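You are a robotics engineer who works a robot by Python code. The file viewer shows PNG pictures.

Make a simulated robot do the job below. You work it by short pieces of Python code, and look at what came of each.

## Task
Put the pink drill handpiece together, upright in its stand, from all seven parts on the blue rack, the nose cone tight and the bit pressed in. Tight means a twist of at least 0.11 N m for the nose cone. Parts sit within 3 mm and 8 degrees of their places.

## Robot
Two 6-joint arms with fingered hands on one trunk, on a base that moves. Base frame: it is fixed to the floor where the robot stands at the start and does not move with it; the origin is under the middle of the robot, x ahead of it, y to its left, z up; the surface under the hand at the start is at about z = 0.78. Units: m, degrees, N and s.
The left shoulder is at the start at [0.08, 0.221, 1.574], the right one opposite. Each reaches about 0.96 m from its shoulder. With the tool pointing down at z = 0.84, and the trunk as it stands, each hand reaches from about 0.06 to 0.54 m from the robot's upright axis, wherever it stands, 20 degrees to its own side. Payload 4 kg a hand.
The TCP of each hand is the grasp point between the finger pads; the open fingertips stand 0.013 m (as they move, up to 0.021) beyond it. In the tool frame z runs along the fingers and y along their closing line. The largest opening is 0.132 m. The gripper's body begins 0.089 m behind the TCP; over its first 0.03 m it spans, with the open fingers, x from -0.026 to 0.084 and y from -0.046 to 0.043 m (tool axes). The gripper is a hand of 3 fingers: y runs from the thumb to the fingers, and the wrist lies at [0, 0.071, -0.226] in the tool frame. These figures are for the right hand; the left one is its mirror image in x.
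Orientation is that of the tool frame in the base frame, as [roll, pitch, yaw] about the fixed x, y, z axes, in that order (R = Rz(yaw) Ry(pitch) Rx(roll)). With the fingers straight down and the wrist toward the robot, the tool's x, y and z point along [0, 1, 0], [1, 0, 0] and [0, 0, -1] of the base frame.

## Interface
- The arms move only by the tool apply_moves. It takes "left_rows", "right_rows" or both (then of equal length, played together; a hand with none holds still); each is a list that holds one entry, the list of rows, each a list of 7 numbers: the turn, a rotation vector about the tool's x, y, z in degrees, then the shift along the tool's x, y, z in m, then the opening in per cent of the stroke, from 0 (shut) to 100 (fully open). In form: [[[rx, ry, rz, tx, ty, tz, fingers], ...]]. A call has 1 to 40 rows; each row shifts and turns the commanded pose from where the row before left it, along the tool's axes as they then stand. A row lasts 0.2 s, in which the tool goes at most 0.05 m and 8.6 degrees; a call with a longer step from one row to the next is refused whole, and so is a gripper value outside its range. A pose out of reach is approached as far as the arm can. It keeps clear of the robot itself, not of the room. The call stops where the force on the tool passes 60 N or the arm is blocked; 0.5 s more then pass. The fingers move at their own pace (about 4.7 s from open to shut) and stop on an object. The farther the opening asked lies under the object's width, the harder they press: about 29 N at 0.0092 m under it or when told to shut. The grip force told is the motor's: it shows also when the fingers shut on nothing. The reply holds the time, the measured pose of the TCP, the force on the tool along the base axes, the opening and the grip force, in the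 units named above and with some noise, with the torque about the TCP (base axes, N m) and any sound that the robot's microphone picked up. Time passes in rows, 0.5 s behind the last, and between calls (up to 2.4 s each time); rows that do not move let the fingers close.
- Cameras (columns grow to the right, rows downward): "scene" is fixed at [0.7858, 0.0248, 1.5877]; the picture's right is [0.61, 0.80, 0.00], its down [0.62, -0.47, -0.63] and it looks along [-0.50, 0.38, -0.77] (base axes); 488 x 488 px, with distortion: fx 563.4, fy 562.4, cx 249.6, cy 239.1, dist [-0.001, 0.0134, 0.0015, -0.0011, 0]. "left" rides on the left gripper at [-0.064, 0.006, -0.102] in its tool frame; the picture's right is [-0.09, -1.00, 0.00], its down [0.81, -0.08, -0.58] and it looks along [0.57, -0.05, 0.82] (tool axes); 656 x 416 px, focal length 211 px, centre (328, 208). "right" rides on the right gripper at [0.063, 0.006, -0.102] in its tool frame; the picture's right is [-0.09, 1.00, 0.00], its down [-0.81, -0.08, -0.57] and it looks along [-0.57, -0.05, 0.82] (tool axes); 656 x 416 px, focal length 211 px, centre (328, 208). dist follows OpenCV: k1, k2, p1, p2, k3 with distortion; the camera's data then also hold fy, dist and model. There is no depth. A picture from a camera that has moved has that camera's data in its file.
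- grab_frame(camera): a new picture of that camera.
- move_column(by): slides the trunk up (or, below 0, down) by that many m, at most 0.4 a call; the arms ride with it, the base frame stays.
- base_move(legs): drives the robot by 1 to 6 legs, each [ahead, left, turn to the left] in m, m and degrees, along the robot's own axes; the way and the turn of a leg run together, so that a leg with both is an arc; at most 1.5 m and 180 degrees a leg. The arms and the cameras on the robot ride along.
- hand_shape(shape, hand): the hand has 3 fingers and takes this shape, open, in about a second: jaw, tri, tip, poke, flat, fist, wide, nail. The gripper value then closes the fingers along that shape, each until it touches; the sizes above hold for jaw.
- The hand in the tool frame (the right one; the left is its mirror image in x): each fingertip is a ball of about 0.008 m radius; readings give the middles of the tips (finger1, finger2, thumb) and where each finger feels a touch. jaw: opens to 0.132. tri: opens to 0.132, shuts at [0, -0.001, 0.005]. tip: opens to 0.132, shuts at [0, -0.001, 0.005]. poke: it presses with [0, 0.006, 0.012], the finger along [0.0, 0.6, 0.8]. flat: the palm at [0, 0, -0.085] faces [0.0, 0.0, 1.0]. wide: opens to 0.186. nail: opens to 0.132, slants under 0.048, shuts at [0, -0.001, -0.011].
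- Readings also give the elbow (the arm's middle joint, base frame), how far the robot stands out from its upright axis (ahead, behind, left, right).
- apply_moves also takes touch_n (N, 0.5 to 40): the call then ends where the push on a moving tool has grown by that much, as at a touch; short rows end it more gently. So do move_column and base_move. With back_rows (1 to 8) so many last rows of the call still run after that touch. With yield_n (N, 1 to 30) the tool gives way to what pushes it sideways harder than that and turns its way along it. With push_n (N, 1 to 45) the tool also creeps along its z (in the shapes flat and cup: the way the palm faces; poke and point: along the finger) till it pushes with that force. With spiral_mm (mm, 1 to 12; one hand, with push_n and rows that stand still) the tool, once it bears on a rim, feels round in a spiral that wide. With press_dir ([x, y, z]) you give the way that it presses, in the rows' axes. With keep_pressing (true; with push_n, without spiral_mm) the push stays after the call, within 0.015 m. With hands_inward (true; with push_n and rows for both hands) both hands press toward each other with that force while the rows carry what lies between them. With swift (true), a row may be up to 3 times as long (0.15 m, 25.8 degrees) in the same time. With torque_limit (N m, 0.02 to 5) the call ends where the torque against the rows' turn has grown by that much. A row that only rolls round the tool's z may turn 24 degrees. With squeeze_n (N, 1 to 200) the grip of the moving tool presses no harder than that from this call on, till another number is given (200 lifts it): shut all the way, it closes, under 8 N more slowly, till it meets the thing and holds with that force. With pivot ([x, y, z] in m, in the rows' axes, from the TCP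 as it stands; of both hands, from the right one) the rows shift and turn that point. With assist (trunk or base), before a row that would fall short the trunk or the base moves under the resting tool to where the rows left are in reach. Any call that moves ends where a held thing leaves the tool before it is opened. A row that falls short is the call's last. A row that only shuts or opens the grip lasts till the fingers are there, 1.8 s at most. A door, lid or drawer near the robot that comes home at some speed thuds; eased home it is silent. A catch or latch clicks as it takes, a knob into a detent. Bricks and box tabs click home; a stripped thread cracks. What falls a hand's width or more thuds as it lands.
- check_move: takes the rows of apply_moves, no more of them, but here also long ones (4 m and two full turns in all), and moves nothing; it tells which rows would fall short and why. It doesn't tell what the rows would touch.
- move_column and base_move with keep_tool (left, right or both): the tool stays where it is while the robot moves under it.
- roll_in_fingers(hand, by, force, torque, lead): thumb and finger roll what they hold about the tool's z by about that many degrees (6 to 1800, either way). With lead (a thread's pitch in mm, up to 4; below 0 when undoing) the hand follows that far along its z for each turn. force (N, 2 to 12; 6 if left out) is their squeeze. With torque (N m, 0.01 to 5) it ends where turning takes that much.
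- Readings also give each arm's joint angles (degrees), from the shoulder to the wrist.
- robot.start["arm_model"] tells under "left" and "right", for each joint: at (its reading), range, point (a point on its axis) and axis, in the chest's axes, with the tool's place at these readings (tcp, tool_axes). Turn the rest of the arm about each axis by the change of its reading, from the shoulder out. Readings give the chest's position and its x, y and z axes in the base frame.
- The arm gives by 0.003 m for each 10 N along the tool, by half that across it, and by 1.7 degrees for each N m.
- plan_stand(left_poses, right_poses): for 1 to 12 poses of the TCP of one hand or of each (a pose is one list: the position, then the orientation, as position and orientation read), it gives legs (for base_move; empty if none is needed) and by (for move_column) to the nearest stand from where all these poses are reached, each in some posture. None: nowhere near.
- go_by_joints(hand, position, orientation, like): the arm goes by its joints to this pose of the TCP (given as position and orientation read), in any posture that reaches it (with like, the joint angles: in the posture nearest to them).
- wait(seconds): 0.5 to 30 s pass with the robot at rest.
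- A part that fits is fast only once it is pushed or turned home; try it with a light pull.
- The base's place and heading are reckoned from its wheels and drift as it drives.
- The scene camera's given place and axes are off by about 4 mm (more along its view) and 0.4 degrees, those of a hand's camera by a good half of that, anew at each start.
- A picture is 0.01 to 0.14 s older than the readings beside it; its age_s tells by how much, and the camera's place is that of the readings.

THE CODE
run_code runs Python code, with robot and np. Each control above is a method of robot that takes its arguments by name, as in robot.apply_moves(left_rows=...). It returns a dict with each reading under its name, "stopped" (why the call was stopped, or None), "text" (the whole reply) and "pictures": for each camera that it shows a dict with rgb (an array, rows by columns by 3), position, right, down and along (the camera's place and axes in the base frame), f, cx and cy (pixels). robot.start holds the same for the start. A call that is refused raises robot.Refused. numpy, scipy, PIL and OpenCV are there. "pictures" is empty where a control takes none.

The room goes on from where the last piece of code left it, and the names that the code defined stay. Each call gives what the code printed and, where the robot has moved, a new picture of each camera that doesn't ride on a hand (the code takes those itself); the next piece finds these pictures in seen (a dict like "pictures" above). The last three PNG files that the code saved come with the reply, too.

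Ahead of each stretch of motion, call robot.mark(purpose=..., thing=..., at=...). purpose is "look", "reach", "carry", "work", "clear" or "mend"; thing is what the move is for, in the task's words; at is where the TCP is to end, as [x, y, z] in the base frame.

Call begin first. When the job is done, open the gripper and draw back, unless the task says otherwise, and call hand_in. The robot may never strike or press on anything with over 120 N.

Request:
begin()

```text
The code runs in /workdir/runs/start0.
clock: 0.0
left_position: [0.2535, 0.7397, 1.0413]
left_orientation: [180.0, 0.1, 90.0]
left_force: [0.7, 0.1, 0.2]
left_moment: [0.0, -0.03, -0.01]
left_opening: 0.1319
left_grip_force: 0.1
left_shape: jaw
left_fingertips: [[-0.0121, 0.0739, 0.005], [0.012, 0.074, 0.0048], [0.0, -0.0749, 0.0051]]
left_joint angles: [65.0, 31.2, 0.0, 64.4, -38.3, -110.1, -73.9]
left_elbow: [0.1752, 0.4265, 1.2741]
right_position: [0.5631, 0.0776, 1.0176]
right_orientation: [-179.9, 0.1, 90.1]
right_force: [0.7, -0.1, -0.2]
right_moment: [-0.03, -0.03, 0.01]
right_opening: 0.132
right_grip_force: 0.0
right_shape: jaw
right_fingertips: [[0.0119, 0.0743, 0.0056], [-0.0118, 0.0744, 0.0055], [0.0004, -0.0749, 0.0039]]
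right_joint angles: [-28.2, 45.3, 0.0, 35.5, 19.7, -115.7, 31.2]
right_elbow: [0.3363, -0.0826, 1.3379]
trunk travel left (down, up): [-0.827, 0.013]
robot x, y, heading: [0.0017, 0.0004, -0.1]
stands out: [0.699, 0.29, 0.789, 0.314]
chest position: [0.0046, 0.0043, 1.5739]
chest axes: [[1.0, 0.0, -0.0025], [0.0, 1.0, -0.0022], [0.0025, 0.0022, 1.0]]
at 0 s; pictures: scene
```

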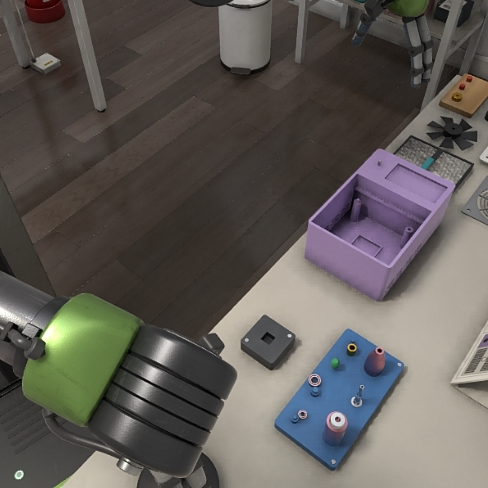

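```python
from PIL import Image
import cv2
print(robot.start.keys())
print(robot.start['arm_model'])
P={}
for c in ['scene','left','right']:
    r=robot.grab_frame(camera=c)
    p=r['pictures'][c]; P[c]=p
    print(c,{k:v for k,v in p.items() if k!='rgb'})
im=P['scene']['rgb']
Image.fromarray(im[290:488,220:430]).resize((1260,1188),Image.BICUBIC).save('a.png')
Image.fromarray(P['right']['rgb']).resize((1312,832),Image.BICUBIC).save('b.png')
Image.fromarray(P['left']['rgb']).resize((1312,832),Image.BICUBIC).save('c.png')
```

```text
dict_keys(['stopped', 'text', 'clock', 'left_position', 'left_orientation', 'left_force', 'left_moment', 'left_opening', 'left_grip_force', 'left_shape', 'left_fingertips', 'left_joint angles', 'left_elbow', 'right_position', 'right_orientation', 'right_force', 'right_moment', 'right_opening', 'right_grip_force', 'right_shape', 'right_fingertips', 'right_joint angles', 'right_elbow', 'trunk travel left (down, up)', 'robot x, y, heading', 'stands out', 'chest position', 'chest axes', 'pictures', 'arm_model'])
{'left': {'at': [65.0, 31.22, 0.0, 64.38, -38.28, -110.12, -73.86], 'range': [[-107.0, 107.0], [-66.0, 124.0], [0.0, 0.0], [2.0, 147.0], [-164.0, 164.0], [-115.0, 115.0], [-172.0, 172.0]], 'point': [[0.0758, 0.2171, 0.1044], [0.076, 0.2173, 0.0008], [0.1009, 0.2704, -0.0952], [0.1727, 0.4235, -0.2995], [0.2203, 0.5256, -0.3263], [0.3181, 0.7354, -0.3029], [0.2733, 0.7355, -0.3567]], 'axis': [[-0.0025, -0.0022, 1.0], [0.9063, -0.4227, 0.0013], [0.0, 0.0, 0.0], [0.9063, -0.4227, 0.0013], [-0.4204, -0.9017, -0.1006], [0.7385, -0.2757, -0.6153], [0.6396, -0.0025, 0.7687]], 'slides': [False, False, False, False, False, False, False], 'tcp': [0.2483, 0.7361, -0.5288], 'tool_axes': [[-0.0002, 1.0, 0.0034], [1.0, 0.0002, 0.0042], [0.0042, 0.0034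, -1.0]]}, 'right': {'at': [-28.24, 45.28, 0.0, 35.46, 19.74, -115.73, 31.21], 'range': [[-107.0, 107.0], [-66.0, 124.0], [0.0, 0.0], [2.0, 147.0], [-164.0, 164.0], [-115.0, 115.0], [-172.0, 172.0]], 'point': [[0.0758, -0.2246, 0.1034], [0.076, -0.2244, -0.0002], [0.1467, -0.1864, -0.0791], [0.3349, -0.0851, -0.2361], [0.4248, -0.0368, -0.2908], [0.6271, 0.0719, -0.3275], [0.5823, 0.0721, -0.3813]], 'axis': [[0.0025, 0.0022, -1.0], [0.4731, -0.881, -0.0008], [0.0, 0.0, 0.0], [0.4731, -0.881, -0.0008], [0.8699, 0.4673, -0.1577], [0.3983, -0.8542, -0.3343], [-0.6398, 0.0025, -0.7685]], 'slides': [False, False, False, False, False, False, False], 'tcp': [0.5573, 0.0726, -0.5534], 'tool_axes': [[0.0, 1.0, 0.0033], [1.0, 0.0, 0.0039], [0.0039, 0.0033, -1.0]]}}
scene {'position': array([0.7858, 0.0248, 1.5877]), 'right': array([0.6062, 0.7953, 0.    ]), 'down': array([ 0.6151, -0.4688, -0.634 ]), 'along': array([-0.5042,  0.3843, -0.7734]), 'f': 563.4, 'cx': 249.6, 'cy': 239.1, 'fy': 562.4, 'dist': array([-0.001 ,  0.0134,  0.0015, -0.0011,  0.    ]), 'model': 'radial', 'age_s': 0.119}
left {'position': array([0.2585, 0.6757, 1.1426]), 'right': array([-0.9956, -0.0935,  0.001 ]), 'down': array([-0.076 ,  0.8157,  0.5734]), 'along': array([-0.0544,  0.5709, -0.8192]), 'f': 210.8, 'cx': 328.0, 'cy': 208.0, 'age_s': 0.127}
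right {'position': array([0.5686, 0.1411, 1.1189]), 'right': array([ 9.956e-01, -9.390e-02, -1.000e-04]), 'down': array([-0.0767, -0.8146,  0.575 ]), 'along': array([-0.0541, -0.5724, -0.8181]), 'f': 210.8, 'cx': 328.0, 'cy': 208.0, 'age_s': 0.131}
at 0 s; pictures: a.png, b.png, c.png
```

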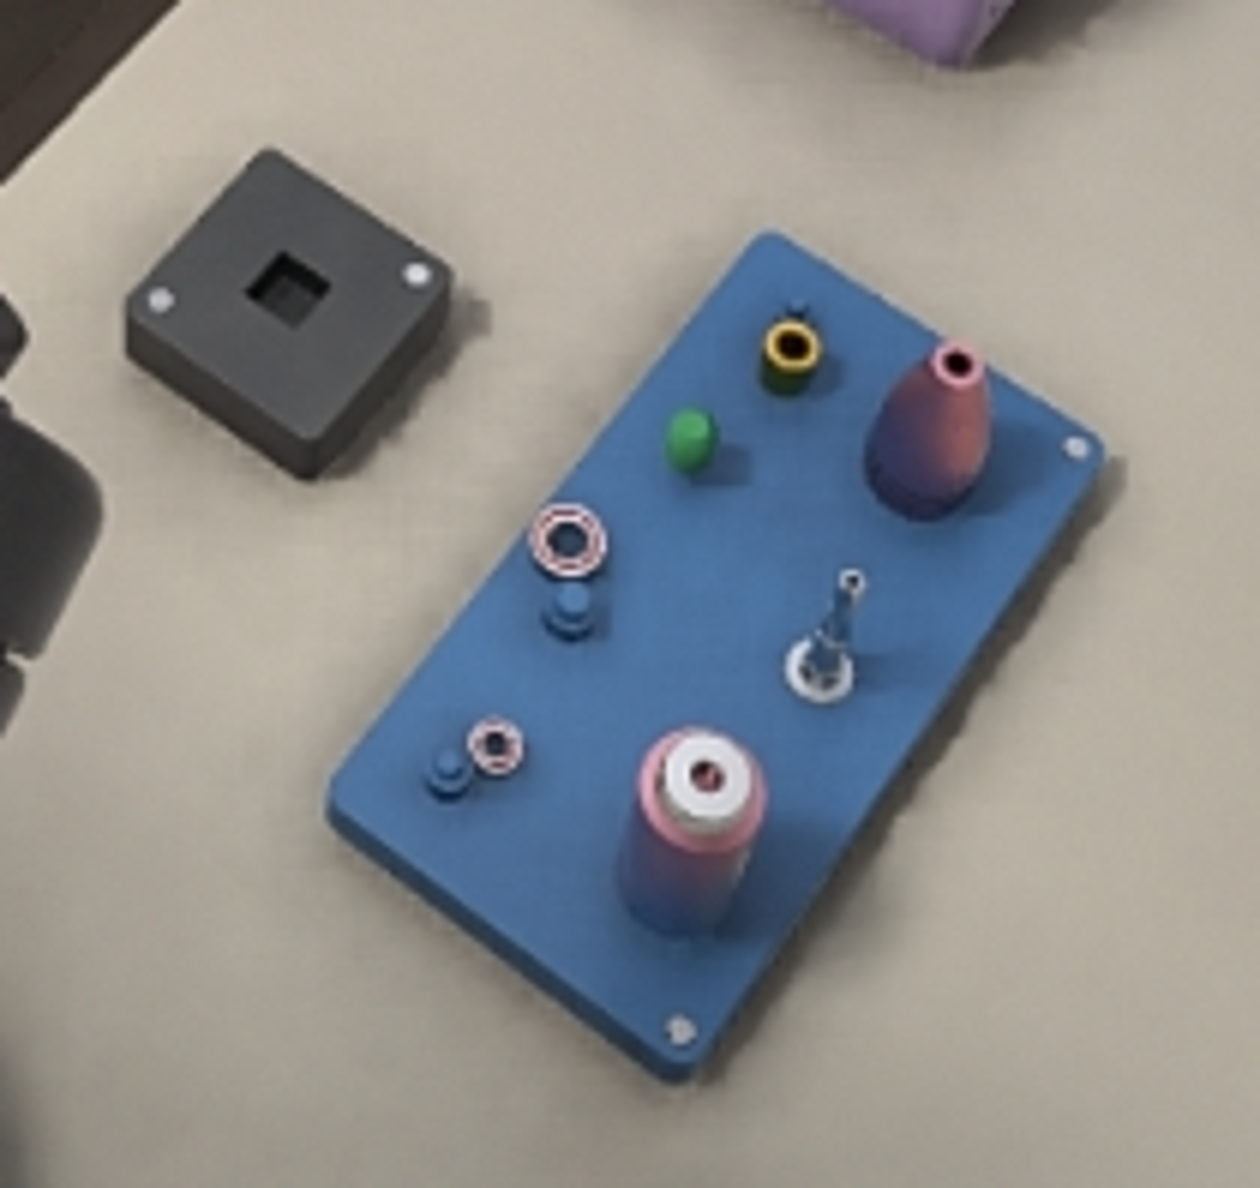

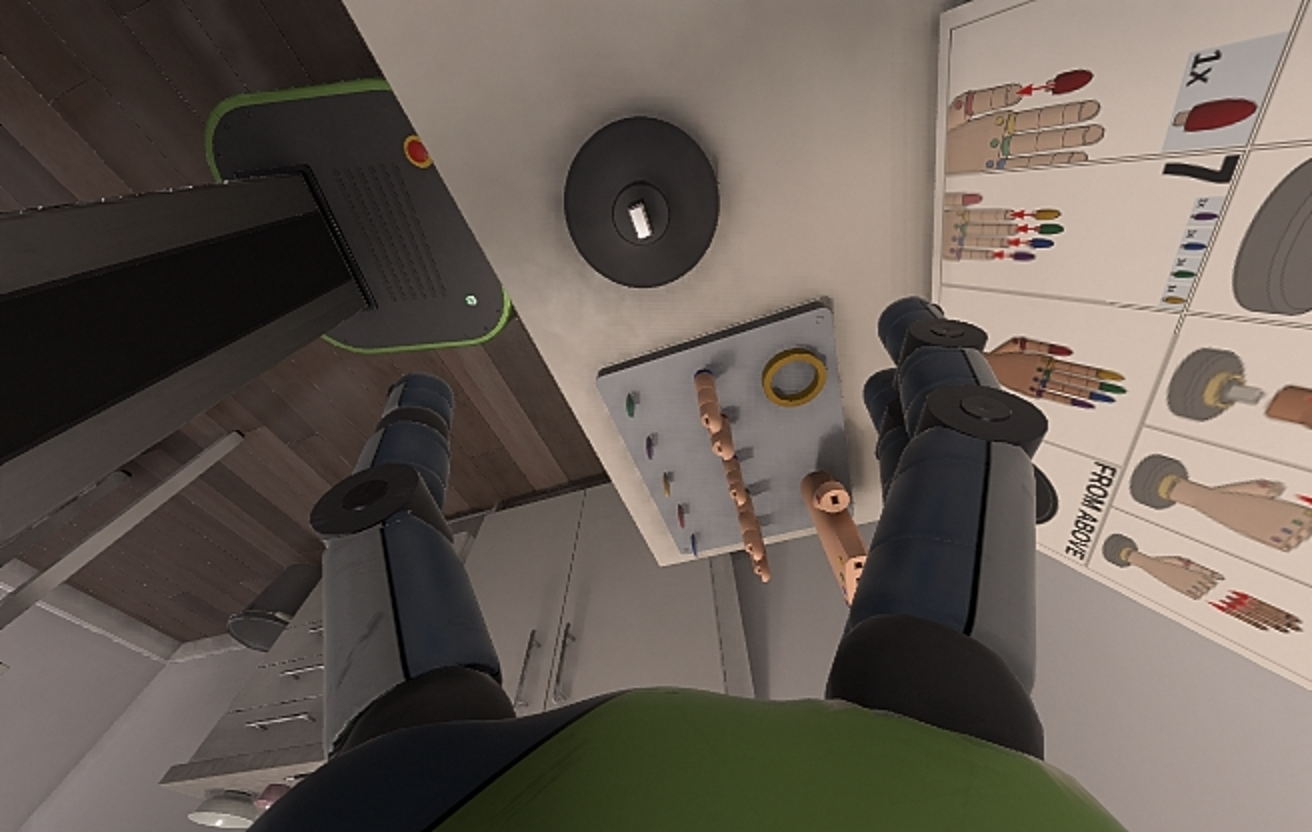

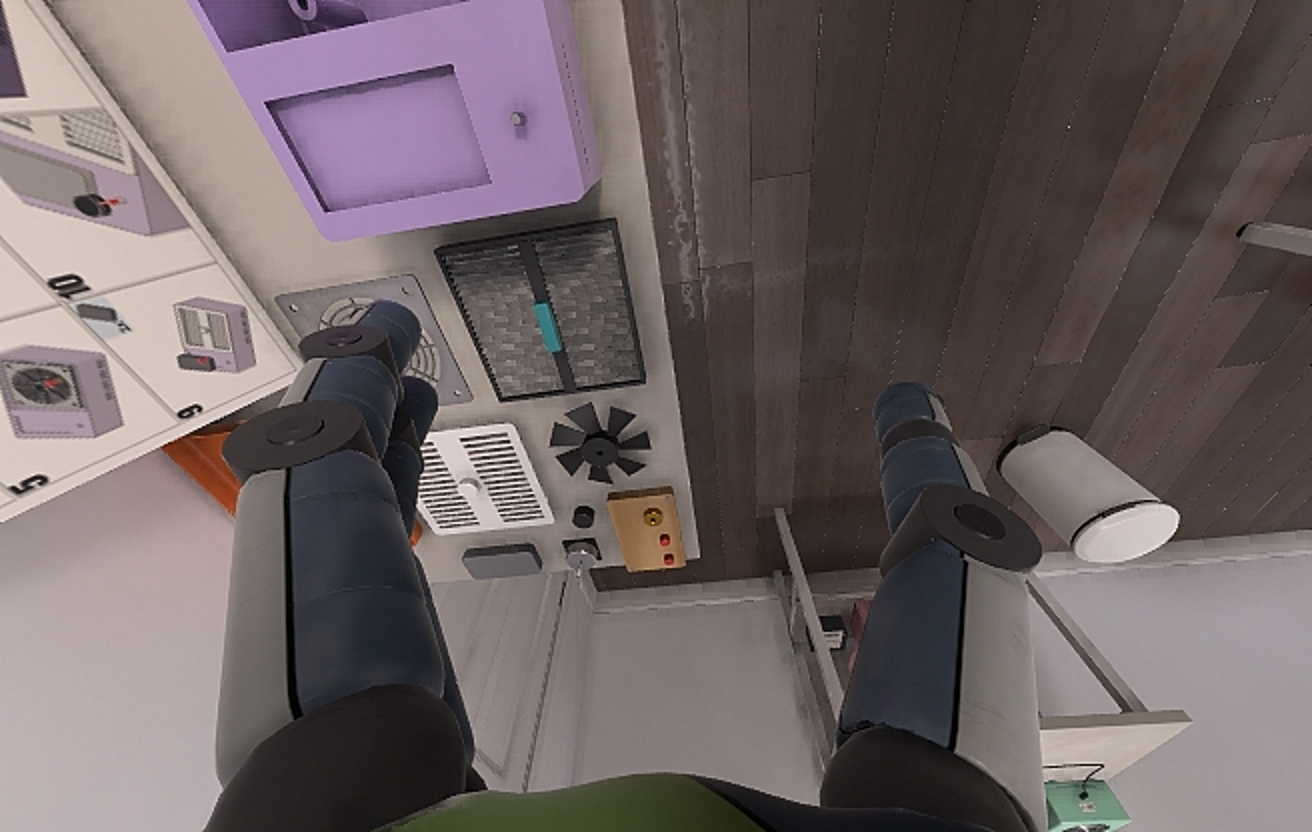

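```python
from scipy.spatial.transform import Rotation as Rot
np.set_printoptions(precision=4,suppress=True,linewidth=150)
def ray(p,u,v):
    if 'dist' in p:
        K=np.array([[p['f'],0,p['cx']],[0,p['fy'],p['cy']],[0,0,1.]])
        x,y=cv2.undistortPoints(np.array([[[u,v]]],float),K,np.array(p['dist'],float))[0,0]
    else:
        x=(u-p['cx'])/p['f'];y=(v-p['cy'])/p['f']
    d=np.array(p['along'])+x*np.array(p['right'])+y*np.array(p['down'])
    return np.array(p['position']),d/np.linalg.norm(d)
def onz(p,u,v,z):
    o,d=ray(p,u,v); return o+d*(z-o[2])/d[2]
def proj(p,X):
    X=np.atleast_2d(np.array(X,float))-p['position']
    c=np.stack([X@p['right'],X@p['down'],X@p['along']],1)
    x=c[:,0]/c[:,2];y=c[:,1]/c[:,2]
    if 'dist' in p:
        k1,k2,p1,p2,k3=p['dist'];r2=x*x+y*y;k=1+k1*r2+k2*r2**2+k3*r2**3
        x,y=x*k+2*p1*x*y+p2*(r2+2*x*x),y*k+p1*(r2+2*y*y)+2*p2*x*y
    return np.stack([p['f']*x+p['cx'],p.get('fy',p['f'])*y+p['cy']],1).squeeze()
S=P['scene']
def c2s(x,y): return 220+(x+.5)/6-.5,290+(y+.5)/6-.5
for n,(x,y,z) in dict(stand=(288,290,.80),st1=(268,148,.8),st2=(456,275,.8),st3=(310,442,.8),st4=(124,308,.8),st3b=(308,482,.78),r1=(770,228,.79),r2=(1108,445,.79),r3=(680,1068,.79),r4=(325,800,.79),body=(680,885,.79),spin=(820,670,.8),cone=(922,468,.79),sleeve=(785,372,.79),bit=(690,460,.8),bb=(568,540,.8),bs=(495,745,.8)).items():
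    print(n,onz(S,*c2s(x,y),z))
for uv in [(455,383),(488,340),(310,230),(215,330),(100,455),(382,300),(306,258)]:
    print(uv,onz(S,*uv,.78))
R_=P['right']
for uv in [(470,5),(468,150),(320,100),(330,282),(172,0)]:
    print(uv,onz(R_,*uv,.78))
# average many frames for less noise
def avg(cam,n=8):
    ps=[robot.grab_frame(camera=cam)['pictures'][cam] for _ in range(n)]
    p=dict(ps[-1]); p['rgb']=np.mean([q['rgb'].astype(float) for q in ps],0).round().astype(np.uint8)
    for k in ['position','right','down','along']:
        p[k]=np.mean([q[k] for q in ps],0)
    return p
S0=avg('scene',12)
Image.fromarray(S0['rgb']).resize((1464,1464),Image.LANCZOS).save('a.png')
Image.fromarray(S0['rgb'][325:455,285:405]).resize((1200,1300),Image.LANCZOS).save('b.png')
```

```text
stand [0.4503 0.3163 0.8   ]
st1 [0.4128 0.3391 0.8   ]
st2 [0.4737 0.3544 0.8   ]
st3 [0.488  0.2935 0.8   ]
st4 [0.4284 0.2788 0.8   ]
st3b [0.489  0.2928 0.78  ]
r1 [0.5102 0.4354 0.79  ]
r2 [0.6099 0.4603 0.79  ]
r3 [0.658  0.2662 0.79  ]
r4 [0.5601 0.2408 0.79  ]
body [0.627  0.2948 0.79  ]
spin [0.6109 0.3543 0.8   ]
cone [0.5853 0.4174 0.79  ]
sleeve [0.5441 0.4085 0.79  ]
bit [0.5505 0.3672 0.8   ]
bb [0.5481 0.328  0.8   ]
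bs [0.5772 0.279  0.8   ]
(455, 383) [0.677  0.5037 0.78  ]
(488, 340) [0.6607 0.6049 0.78  ]
(310, 230) [0.3104 0.5299 0.78  ]
(215, 330) [0.3781 0.2644 0.78  ]
(100, 455) [0.4446 0.0203 0.78  ]
(382, 300) [0.5027 0.5242 0.78  ]
(306, 258) [0.356  0.4803 0.78  ]
(470, 5) [0.7392 0.1779 0.78  ]
(468, 150) [ 0.7867 -0.0014  0.78  ]
(320, 100) [0.5526 0.095  0.78  ]
(330, 282) [ 0.5292 -0.3314  0.78  ]
(172, 0) [0.3936 0.2147 0.78  ]
at 0 s; pictures: a.png, b.png
```

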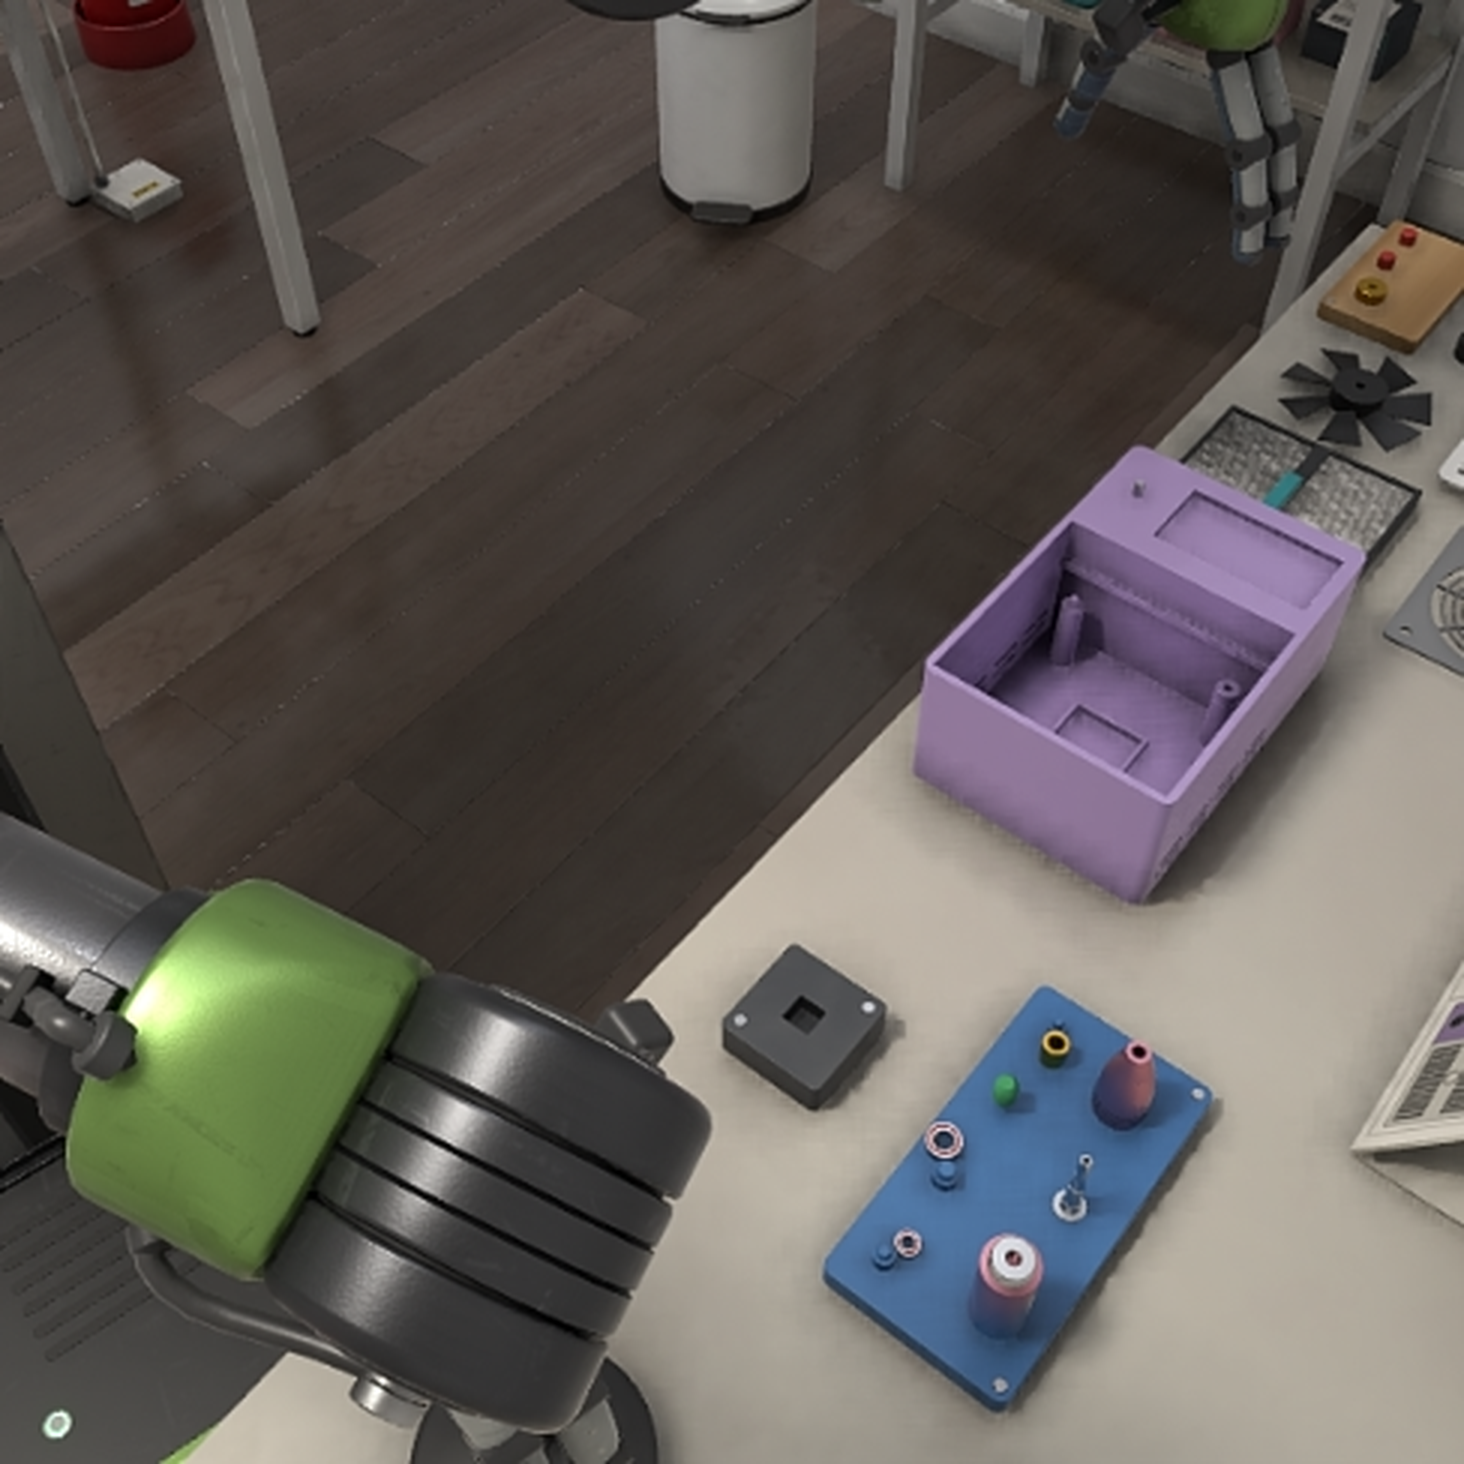

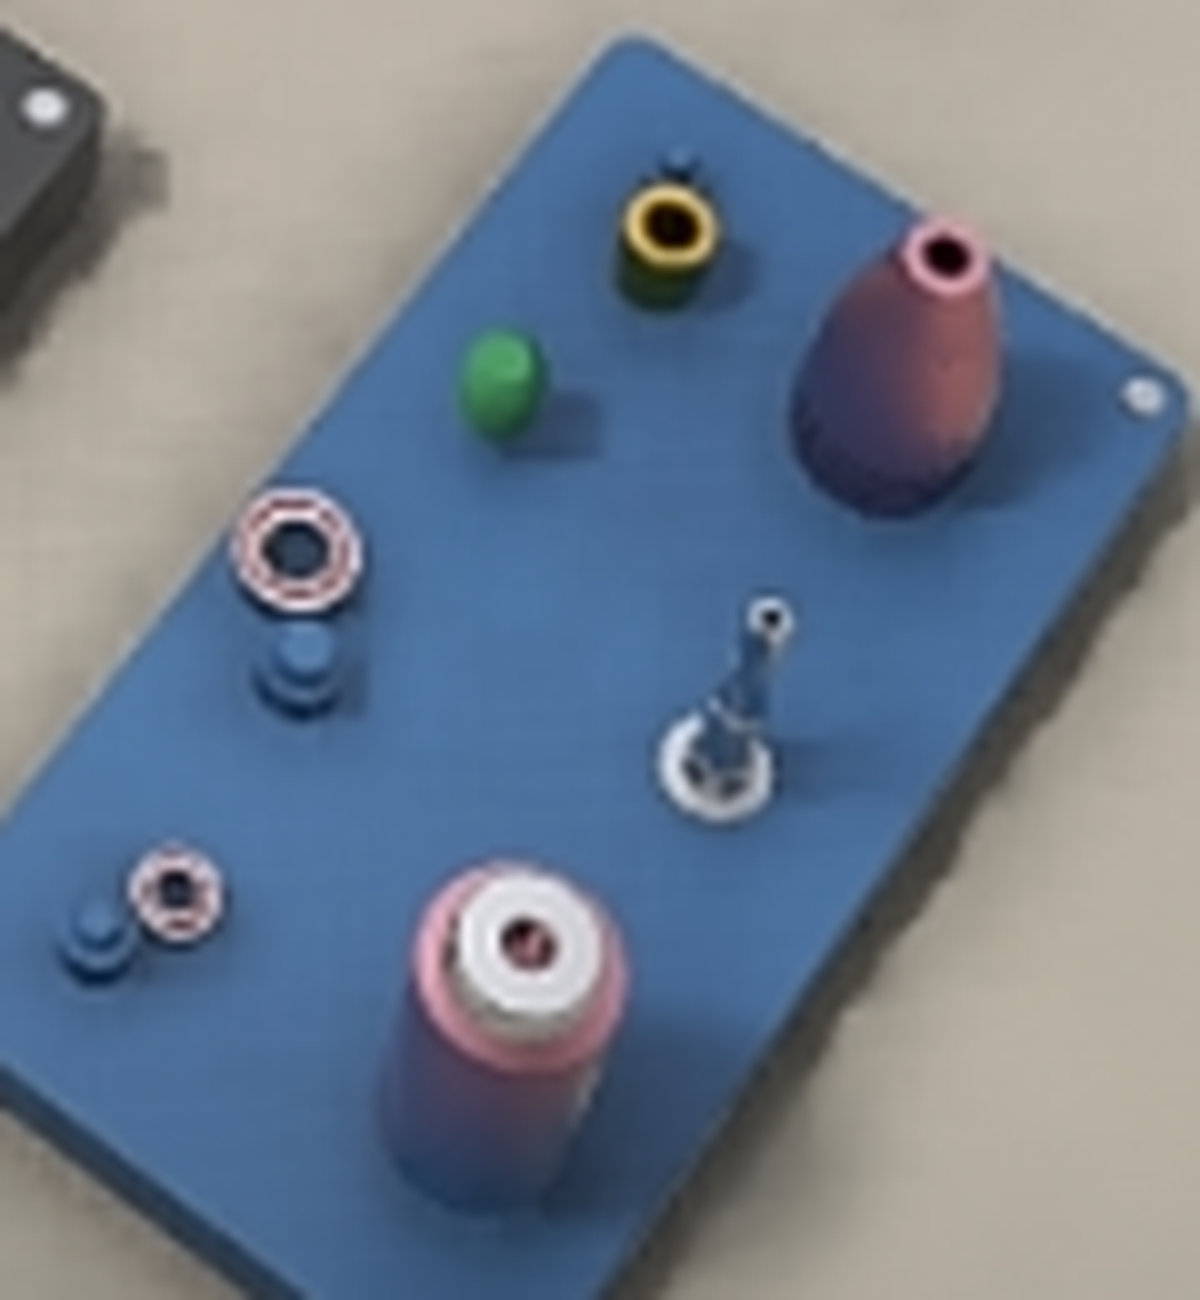

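```python
from scipy.optimize import least_squares
AM=robot.start['arm_model']
def fk(hand,q,pts=False):
    m=AM[hand]; R=np.eye(3); t=np.zeros(3); out=[]
    for i in range(7):
        a=np.array(m['axis'][i]); p=np.array(m['point'][i])
        out.append(R@p+t)
        if np.linalg.norm(a)<.5: continue
        Ri=Rot.from_rotvec(a/np.linalg.norm(a)*np.radians(q[i]-m['at'][i])).as_matrix()
        t=t+R@(p-Ri@p); R=R@Ri
    X=R@np.array(m['tcp'])+t; A=R@np.array(m['tool_axes']).T
    return (X,A,np.array(out)) if pts else (X,A)
def Rdown(yaw): return Rot.from_euler('xyz',[180,0,yaw],degrees=True).as_matrix()
idx=[0,1,3,4,5,6]
def ik(hand,X,A,chest,q0=None):
    m=AM[hand]; rg=np.array(m['range'])[idx]
    q0=np.array(m['at'] if q0 is None else q0,float)
    def f(x):
        q=np.zeros(7);q[idx]=x;p,a=fk(hand,q)
        return np.r_[p+chest-X,0.3*Rot.from_matrix(a@A.T).as_rotvec()]
    s=least_squares(f,np.clip(q0[idx],rg[:,0]+.01,rg[:,1]-.01),bounds=(rg[:,0],rg[:,1]))
    q=np.zeros(7);q[idx]=s.x
    return q,np.linalg.norm(s.fun)
ch=np.array(robot.start['chest position'])
for dz in [-.1,-.2]:
  for X in [(.45,.316,.85),(.45,.316,1.0),(.627,.295,.84),(.55,.40,.80)]:
    print(dz,X)
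    q=None
    for yaw in [90,60,30,0,-30,-60,None,120,150,180,210,240]:
        if yaw is None: q=None; continue
        q,e=ik('left',np.array(X),Rdown(yaw),ch+[0,0,dz],q)
        print('   ',yaw,q.round(0),round(e,4))
print(robot.plan_stand(left_poses=[[.45,.316,.85,180,0,104],[.45,.316,1.0,180,0,104],[.627,.295,.84,180,0,104],[.55,.4,.8,180,0,104],[.58,.28,.79,180,0,104]])['text'])
```

```text
-0.1 (0.45, 0.316, 0.85)
    90 [  13.   10.    0.   73.   -9. -115.  -15.] 0.0635
    60 [   9.    7.    0.   81.  -27. -115.  -46.] 0.0283
    30 [   5.    4.    0.   88.  -37. -107.  -71.] 0.0
    0 [  4.  -2.   0.  94. -40. -90. -94.] 0.0
    -30 [   6.   -7.    0.  100.  -34.  -70. -120.] 0.0
    -60 [  11.  -10.    0.  103.  -15.  -55. -156.] 0.0
    120 [  16.   10.    0.   73.   11. -115.   17.] 0.0625
    150 [  20.    7.    0.   81.   28. -115.   47.] 0.0257
    180 [  24.    3.    0.   88.   38. -107.   72.] 0.0
    210 [ 25.  -2.   0.  94.  40. -89.  96.] 0.0
    240 [ 23.  -7.   0. 100.  33. -69. 122.] 0.0
-0.1 (0.45, 0.316, 1.0)
    90 [  15.   -5.    0.  106.  -12. -115.  -22.] 0.1677
    60 [  13.   -1.    0.  108.  -32. -115.  -60.] 0.1219
    30 [   7.    2.    0.  111.  -42. -115.  -88.] 0.0503
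    0 [   4.    2.    0.  116.  -42. -109. -111.] 0.0
    -30 [   6.   -3.    0.  121.  -31.  -92. -134.] 0.0
    -60 [  11.   -7.    0.  125.  -12.  -80. -163.] 0.0
    120 [  13.   -5.    0.  106.   13. -115.   24.] 0.1664
    150 [  16.   -1.    0.  108.   33. -115.   62.] 0.1187
    180 [  22.    2.    0.  111.   43. -115.   89.] 0.0463
    210 [  25.    1.    0.  116.   42. -108.  112.] 0.0
    240 [ 23.  -4.   0. 122.  31. -91. 135.] 0.0
-0.1 (0.627, 0.295, 0.84)
    90 [   7.   51.    0.   12.   -4. -100.   -6.] 0.0184
    60 [  4.  50.   0.  12. -21. -96. -29.] 0.0101
    30 [  1.  40.   0.  31. -34. -93. -56.] 0.0
    0 [  0.  29.   0.  50. -40. -82. -83.] 0.0
    -30 [   1.   22.    0.   62.  -37.  -65. -111.] 0.0
    -60 [   4.   17.    0.   68.  -21.  -51. -146.] 0.0
    120 [ 10.  50.   0.  12.  13. -99.  18.] 0.0157
    150 [ 13.  50.   0.  12.  28. -91.  40.] 0.0023
    180 [ 15.  53.   0.   2.  41. -74.  57.] 0.0169
    210 [ 15.  52.   0.   2.  49. -58.  77.] 0.0423
    240 [ 13.  51.   0.   2.  49. -39. 102.] 0.0655
-0.1 (0.55, 0.4, 0.8)
    90 [ 18.  46.   0.  12. -12. -96. -15.] 0.003
    60 [ 15.  35.   0.  32. -27. -97. -41.] 0.0
    30 [ 13.  26.   0.  48. -38. -88. -67.] 0.0
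    0 [ 13.  18.   0.  60. -41. -73. -92.] 0.0
    -30 [  15.   12.    0.   69.  -33.  -55. -122.] 0.0
    -60 [  19.    9.    0.   73.  -10.  -43. -164.] 0.0
    120 [ 22.  46.   0.  12.   5. -97.   7.] 0.0051
    150 [ 25.  50.   0.   2.  22. -87.  27.] 0.0011
    180 [ 28.  49.   0.   2.  36. -78.  46.] 0.0185
    210 [ 29.  48.   0.   2.  47. -64.  64.] 0.0417
    240 [ 29.  46.   0.   2.  54. -46.  83.] 0.066
-0.2 (0.45, 0.316, 0.85)
    90 [  14.   -0.    0.   96.  -11. -115.  -20.] 0.1359
    60 [  12.    1.    0.   99.  -30. -115.  -55.] 0.0928
    30 [   6.    3.    0.  104.  -41. -115.  -82.] 0.0233
    0 [   4.   -1.    0.  110.  -41. -102. -105.] 0.0
    -30 [   6.   -6.    0.  115.  -32.  -84. -130.] 0.0
    -60 [  11.   -9.    0.  118.  -13.  -71. -161.] 0.0
    120 [  14.   -0.    0.   96.   12. -115.   22.] 0.1347
    150 [  17.    1.    0.   99.   31. -115.   57.] 0.0897
    180 [  23.    3.    0.  104.   41. -115.   84.] 0.0194
    210 [  25.   -1.    0.  110.   41. -101.  106.] 0.0
    240 [ 23.  -6.   0. 115.  31. -84. 131.] 0.0
-0.2 (0.45, 0.316, 1.0)
    90 [  17.  -11.    0.  124.  -14. -115.  -26.] 0.2266
    60 [  15.   -3.    0.  122.  -36. -115.  -70.] 0.1768
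    30 [   9.    3.    0.  122.  -47. -115.  -99.] 0.1022
    0 [   4.    7.    0.  126.  -46. -115. -123.] 0.0264
    -30 [   6.    5.    0.  131.  -33. -107. -144.] 0.0
    -60 [  11.    2.    0.  135.  -12.  -98. -167.] 0.0
    120 [  12.  -11.    0.  123.   15. -115.   29.] 0.2251
    150 [  14.   -3.    0.  122.   37. -115.   71.] 0.1734
    180 [  20.    3.    0.  122.   47. -115.  100.] 0.0981
    210 [  24.    7.    0.  126.   46. -115.  124.] 0.0228
    240 [  23.    5.    0.  131.   32. -107.  145.] 0.0
-0.2 (0.627, 0.295, 0.84)
    90 [   7.   55.    0.   18.   -5. -115.   -7.] 0.0205
    60 [   4.   46.    0.   35.  -23. -115.  -38.] 0.0213
    30 [   1.   33.    0.   60.  -37. -111.  -69.] 0.0
    0 [  0.  27.   0.  71. -40. -96. -95.] 0.0
    -30 [   1.   21.    0.   80.  -34.  -80. -121.] 0.0
    -60 [   4.   17.    0.   86.  -17.  -67. -153.] 0.0
    120 [  10.   52.    0.   23.   14. -115.   21.] 0.022
    150 [  13.   38.    0.   51.   32. -115.   55.] 0.0085
    180 [  15.   30.    0.   66.   40. -104.   82.] 0.0
    210 [ 15.  23.   0.  76.  38. -88. 108.] 0.0
    240 [ 13.  18.   0.  84.  27. -72. 136.] 0.0
-0.2 (0.55, 0.4, 0.8)
    90 [  18.   43.    0.   32.  -13. -115.  -20.] 0.0365
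    60 [  15.   28.    0.   61.  -30. -115.  -53.] 0.0118
    30 [  13.   22.    0.   72.  -39. -104.  -79.] 0.0
    0 [  13.   15.    0.   81.  -39.  -87. -104.] 0.0
    -30 [  15.   10.    0.   88.  -29.  -70. -132.] 0.0
    -60 [  19.    8.    0.   91.   -8.  -60. -168.] 0.0
    120 [  22.   46.    0.   27.    6. -115.    9.] 0.0368
    150 [  25.   33.    0.   50.   25. -115.   40.] 0.0276
    180 [  28.   24.    0.   68.   37. -110.   70.] 0.0
    210 [ 29.  18.   0.  78.  40. -94.  95.] 0.0
    240 [ 28.  12.   0.  86.  34. -76. 121.] 0.0
legs: [[0.375, 0.15, 0.0]]
by: 0.0
at 0 s; pictures: scene
```

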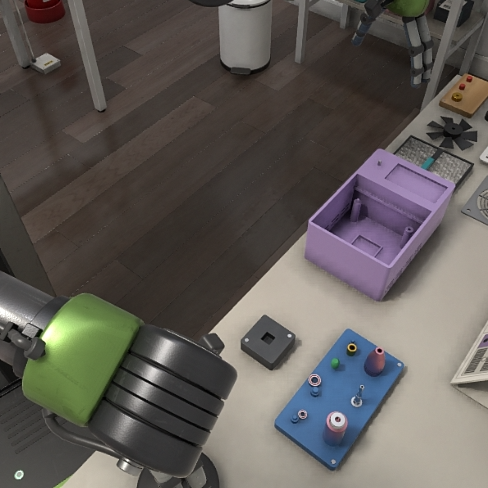

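```python
LOG=[]
def rd(n=1,hand='left'):
    rs=[robot.grab_frame(camera='scene') for _ in range(n)]
    X=np.mean([r[hand+'_position'] for r in rs],0)
    A=Rot.from_euler('xyz',[r[hand+'_orientation'] for r in rs],degrees=True).mean().as_matrix()
    return X,A,rs
X,A,rs=rd(8)
print(np.array([list(r['left_position'])+list(r['left_orientation'])+list(r['left_force'])+[r['clock']] for r in rs]))
def show(r,hand='left'):
    print('t',r['clock'],'stop:',r['stopped'])
    for k in ['position','orientation','force','moment','opening','grip_force','fingertips','joint angles']:
        print('  ',k,r[hand+'_'+k])
    known=('clock','left_','right_','trunk','robot x','stands','chest axes')
    for l in r['text'].split('\n'):
        if not l.startswith(known) or 'touch' in l or 'mean' in l: print('  #',l)
def path_rows(X0,A0,wps,A1,op0,op1,vmax=.04,wmax=7.5,rad=.025,nmin=2,rot_span=(0,1),op_span=(0,1)):
    pts=[np.array(X0,float)]+[np.array(w,float) for w in wps]
    dense=[pts[0]]
    for i in range(1,len(pts)-1):
        a,b,c=pts[i-1],pts[i],pts[i+1]
        r_=min(rad,.5*np.linalg.norm(b-a),.5*np.linalg.norm(c-b))
        p0=b+(a-b)/np.linalg.norm(a-b)*r_; p2=b+(c-b)/np.linalg.norm(c-b)*r_
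        for t in np.linspace(0,1,12): dense.append((1-t)**2*p0+2*t*(1-t)*b+t*t*p2)
    dense.append(pts[-1]); dense=np.array(dense)
    s=np.r_[0,np.cumsum(np.linalg.norm(np.diff(dense,axis=0),axis=1)+1e-12)]
    L=s[-1]; rv=Rot.from_matrix(A0.T@A1).as_rotvec(); ang=np.degrees(np.linalg.norm(rv))/(rot_span[1]-rot_span[0])
    n=nmin
    while True:
        w=np.minimum(np.minimum(np.arange(1,n+1),np.arange(n,0,-1))/3.,1); w=w/w.sum()
        if w.max()*L<=vmax and w.max()*ang<=wmax: break
        n+=1
    u=np.cumsum(w); rows=[];Xp=pts[0];Ap=A0
    for k in u:
        Xn=np.array([np.interp(k*L,s,dense[:,j]) for j in range(3)])
        kr=np.clip((k-rot_span[0])/(rot_span[1]-rot_span[0]),0,1); ko=np.clip((k-op_span[0])/(op_span[1]-op_span[0]),0,1)
        An=A0@Rot.from_rotvec(rv*kr).as_matrix()
        rows.append([float(v) for v in np.r_[np.degrees(Rot.from_matrix(Ap.T@An).as_rotvec()),Ap.T@(Xn-Xp),op0+(op1-op0)*ko]])
        Xp,Ap=Xn,An
    return rows
OP={'left':100.,'right':100.}
def go(wps,yaw=None,op=None,hand='left',A1=None,check=False,kw={},quiet=False,**k):
    X,A,_=rd(4,hand)
    if A1 is None: A1=A if yaw is None else Rdown(yaw)
    op1=OP[hand] if op is None else op
    rows=path_rows(X,A,wps,A1,OP[hand],op1,**k)
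    if check:
        print(len(rows),robot.check_move(**{hand+'_rows':[rows]})['text']); return
    r=robot.apply_moves(**{hand+'_rows':[rows]},**kw); OP[hand]=op1; LOG.append(r)
    if not quiet: show(r,hand)
    return r
go([(.46,.42,1.04)],yaw=-30,op=60,check=True)
b=onz(S,382,300,.78)
for z in [.85,.86,.87,.88,.89]: print(z,proj(S,[b[0],b[1],z]))
```

```text
Traceback (most recent call last):
  File "code4", line 8, in <module>
    X,A,rs=rd(8)
           ~~^^^
  File "code4", line 5, in rd
    X=np.mean([r[hand+'_position'] for r in rs],0)
               ~^^^^^^^^^^^^^^^^^^
KeyError: 'left_position'
at 0 s; pictures: none, as the robot has not moved
```

```python
r=robot.grab_frame(camera='left'); print(r.keys()); print(r['text'])
for i in range(5):
    p=robot.grab_frame(camera='left')['pictures']['left']; print(p['position'],p['along'],p['right'])
r=robot.check_move(left_rows=[[[0,0,0,0,0,0,100]]]); print(r.keys()); print(r['text'])
print([a for a in dir(robot) if not a.startswith('_')])
```

```text
dict_keys(['stopped', 'text', 'taken', 'pictures'])
taken
[0.2585 0.6757 1.1426] [-0.0544  0.5709 -0.8192] [-0.9956 -0.0935  0.001 ]
[0.2585 0.6757 1.1426] [-0.0544  0.5709 -0.8192] [-0.9956 -0.0935  0.001 ]
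[0.2585 0.6757 1.1426] [-0.0544  0.5709 -0.8192] [-0.9956 -0.0935  0.001 ]
[0.2585 0.6757 1.1426] [-0.0544  0.5709 -0.8192] [-0.9956 -0.0935  0.001 ]
[0.2585 0.6757 1.1426] [-0.0544  0.5709 -0.8192] [-0.9956 -0.0935  0.001 ]
dict_keys(['stopped', 'text', 'every row is in reach', 'left fingertips at the last pose, as now bent (base frame)', 'pictures'])
every row is in reach
left fingertips at the last pose, as now bent (base frame): [[0.326, 0.728, 1.037], [0.326, 0.752, 1.037], [0.177, 0.74, 1.038]]
['Refused', 'start']
at 0 s; pictures: scene
```

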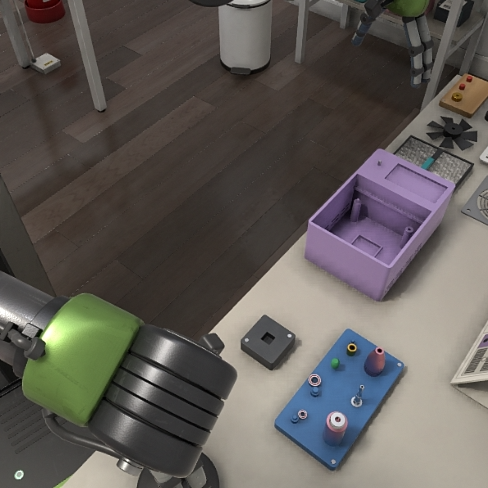

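```python
LOG=[]; MT={'left':[],'right':[]}
def camR(p):
    M=np.array([p['right'],p['down'],p['along']]).T
    u,_,v=np.linalg.svd(M); return u@v
def learn(r,hand='left'):
    p=robot.grab_frame(camera=hand)['pictures'][hand]; C=camR(p)
    A=Rot.from_euler('xyz',r[hand+'_orientation'],degrees=True).as_matrix()
    MT[hand].append((C.T@(np.array(r[hand+'_position'])-p['position']),C.T@A))
def tool_of(p,hand='left'):
    C=camR(p); t=np.median([m[0] for m in MT[hand]],0); Rm=Rot.from_matrix(np.array([m[1] for m in MT[hand]])).mean().as_matrix()
    return p['position']+C@t, C@Rm
def rd(hand='left'):
    return tool_of(robot.grab_frame(camera=hand)['pictures'][hand],hand)
learn(robot.start,'left');learn(robot.start,'right')
def show(r,hand='left'):
    print('t',r['clock'],'stop:',r['stopped'])
    print('  '+'; '.join(k[len(hand)+1:]+' '+str(v) for k,v in r.items() if k.startswith(hand) and 'elbow' not in k))
    known=('clock','left','right_','trunk','robot x','stands','chest axes')
    for l in r['text'].split('\n'):
        if not l.startswith(known): print('  #',l)
def path_rows(X0,A0,wps,A1,op0,op1,vmax=.04,wmax=7.5,rad=.025,nmin=2,rot_span=(0,1),op_span=(0,1)):
    pts=[np.array(X0,float)]+[np.array(w,float) for w in wps]
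    dense=[pts[0]]
    for i in range(1,len(pts)-1):
        a,b,c=pts[i-1],pts[i],pts[i+1]
        r_=min(rad,.5*np.linalg.norm(b-a),.5*np.linalg.norm(c-b))
        p0=b+(a-b)/np.linalg.norm(a-b)*r_; p2=b+(c-b)/np.linalg.norm(c-b)*r_
        for t in np.linspace(0,1,12): dense.append((1-t)**2*p0+2*t*(1-t)*b+t*t*p2)
    dense.append(pts[-1]); dense=np.array(dense)
    s=np.r_[0,np.cumsum(np.linalg.norm(np.diff(dense,axis=0),axis=1)+1e-12)]
    L=s[-1]; rv=Rot.from_matrix(A0.T@A1).as_rotvec(); ang=np.degrees(np.linalg.norm(rv))/(rot_span[1]-rot_span[0])
    n=nmin
    while True:
        w=np.minimum(np.minimum(np.arange(1,n+1),np.arange(n,0,-1))/3.,1); w=w/w.sum()
        if w.max()*L<=vmax and w.max()*ang<=wmax: break
        n+=1
    u=np.cumsum(w); rows=[];Xp=pts[0];Ap=A0
    for k in u:
        Xn=np.array([np.interp(k*L,s,dense[:,j]) for j in range(3)])
        kr=np.clip((k-rot_span[0])/(rot_span[1]-rot_span[0]),0,1); ko=np.clip((k-op_span[0])/(op_span[1]-op_span[0]),0,1)
        An=A0@Rot.from_rotvec(rv*kr).as_matrix()
        rows.append([float(v) for v in np.r_[np.degrees(Rot.from_matrix(Ap.T@An).as_rotvec()),Ap.T@(Xn-Xp),op0+(op1-op0)*ko]])
        Xp,Ap=Xn,An
    return rows
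OP={'left':100.,'right':100.}
def go(wps,yaw=None,op=None,hand='left',A1=None,check=False,kw={},quiet=False,**k):
    X,A=rd(hand)
    if A1 is None: A1=A if yaw is None else Rdown(yaw)
    op1=OP[hand] if op is None else op
    rows=path_rows(X,A,wps,A1,OP[hand],op1,**k)
    if check:
        print(len(rows),robot.check_move(**{hand+'_rows':[rows]})['text']); return
    r=robot.apply_moves(**{hand+'_rows':[rows]},**kw); OP[hand]=op1; LOG.append(r)
    if not quiet: show(r,hand)
    return r
go([(.46,.42,1.04)],yaw=-30,op=60,check=True)
b=onz(S,382,300,.78)
for z in [.85,.86,.87,.88,.89]: print(z,proj(S,[b[0],b[1],z]))
```

```text
19 every row is in reach
left fingertips at the last pose, as now bent (base frame): [[0.411, 0.362, 1.035], [0.432, 0.35, 1.035], [0.496, 0.485, 1.036]]
0.85 [389.8842 276.096 ]
0.86 [391.0899 272.4421]
0.87 [392.3165 268.725 ]
0.88 [393.5645 264.9429]
0.89 [394.8345 261.0941]
at 0 s; pictures: scene
```

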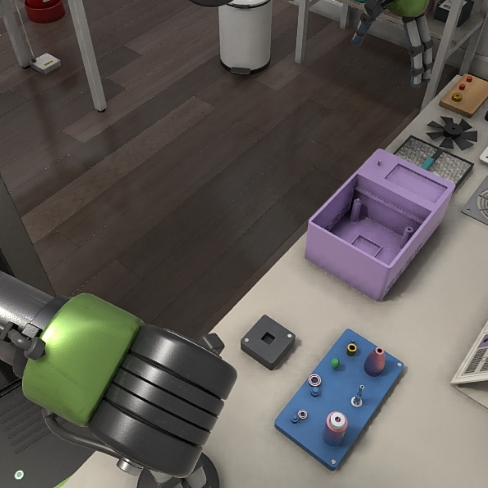

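```python
robot.mark(purpose='reach',thing='handpiece body',at=[.46,.385,1.03])
r=go([(.46,.385,1.03)],yaw=-30,op=55); learn(r)
V=[]  # hand views
V.append(avg('left',6))
print(rd())
Image.fromarray(V[-1]['rgb']).resize((1640,1040),Image.LANCZOS).save('a.png')
```

```text
t 5.1 stop: None
  position [0.4584, 0.3841, 1.0301]; orientation [179.9, 0.2, -30.1]; force [-0.3, -0.4, -0.4]; moment [-0.02, 0.0, 0.02]; opening 0.0727; grip_force 0.1; shape jaw; fingertips [[-0.0125, 0.0455, 0.0048], [0.0119, 0.0449, 0.005], [0.0007, -0.0443, 0.0037]]; joint angles [16.4, -3.2, 0.0, 109.5, -27.2, -76.7, -137.4]; joints allow a turn about the tool's z of [30.0, -60.0]
  # chest position: [0.0049, 0.0019, 1.5742]
(array([0.459 , 0.3831, 1.0312]), array([[ 0.8645, -0.5026, -0.0044],
       [-0.5026, -0.8645,  0.0003],
       [-0.0039,  0.0019, -1.    ]]))
at 5 s; pictures: scene, a.png
```

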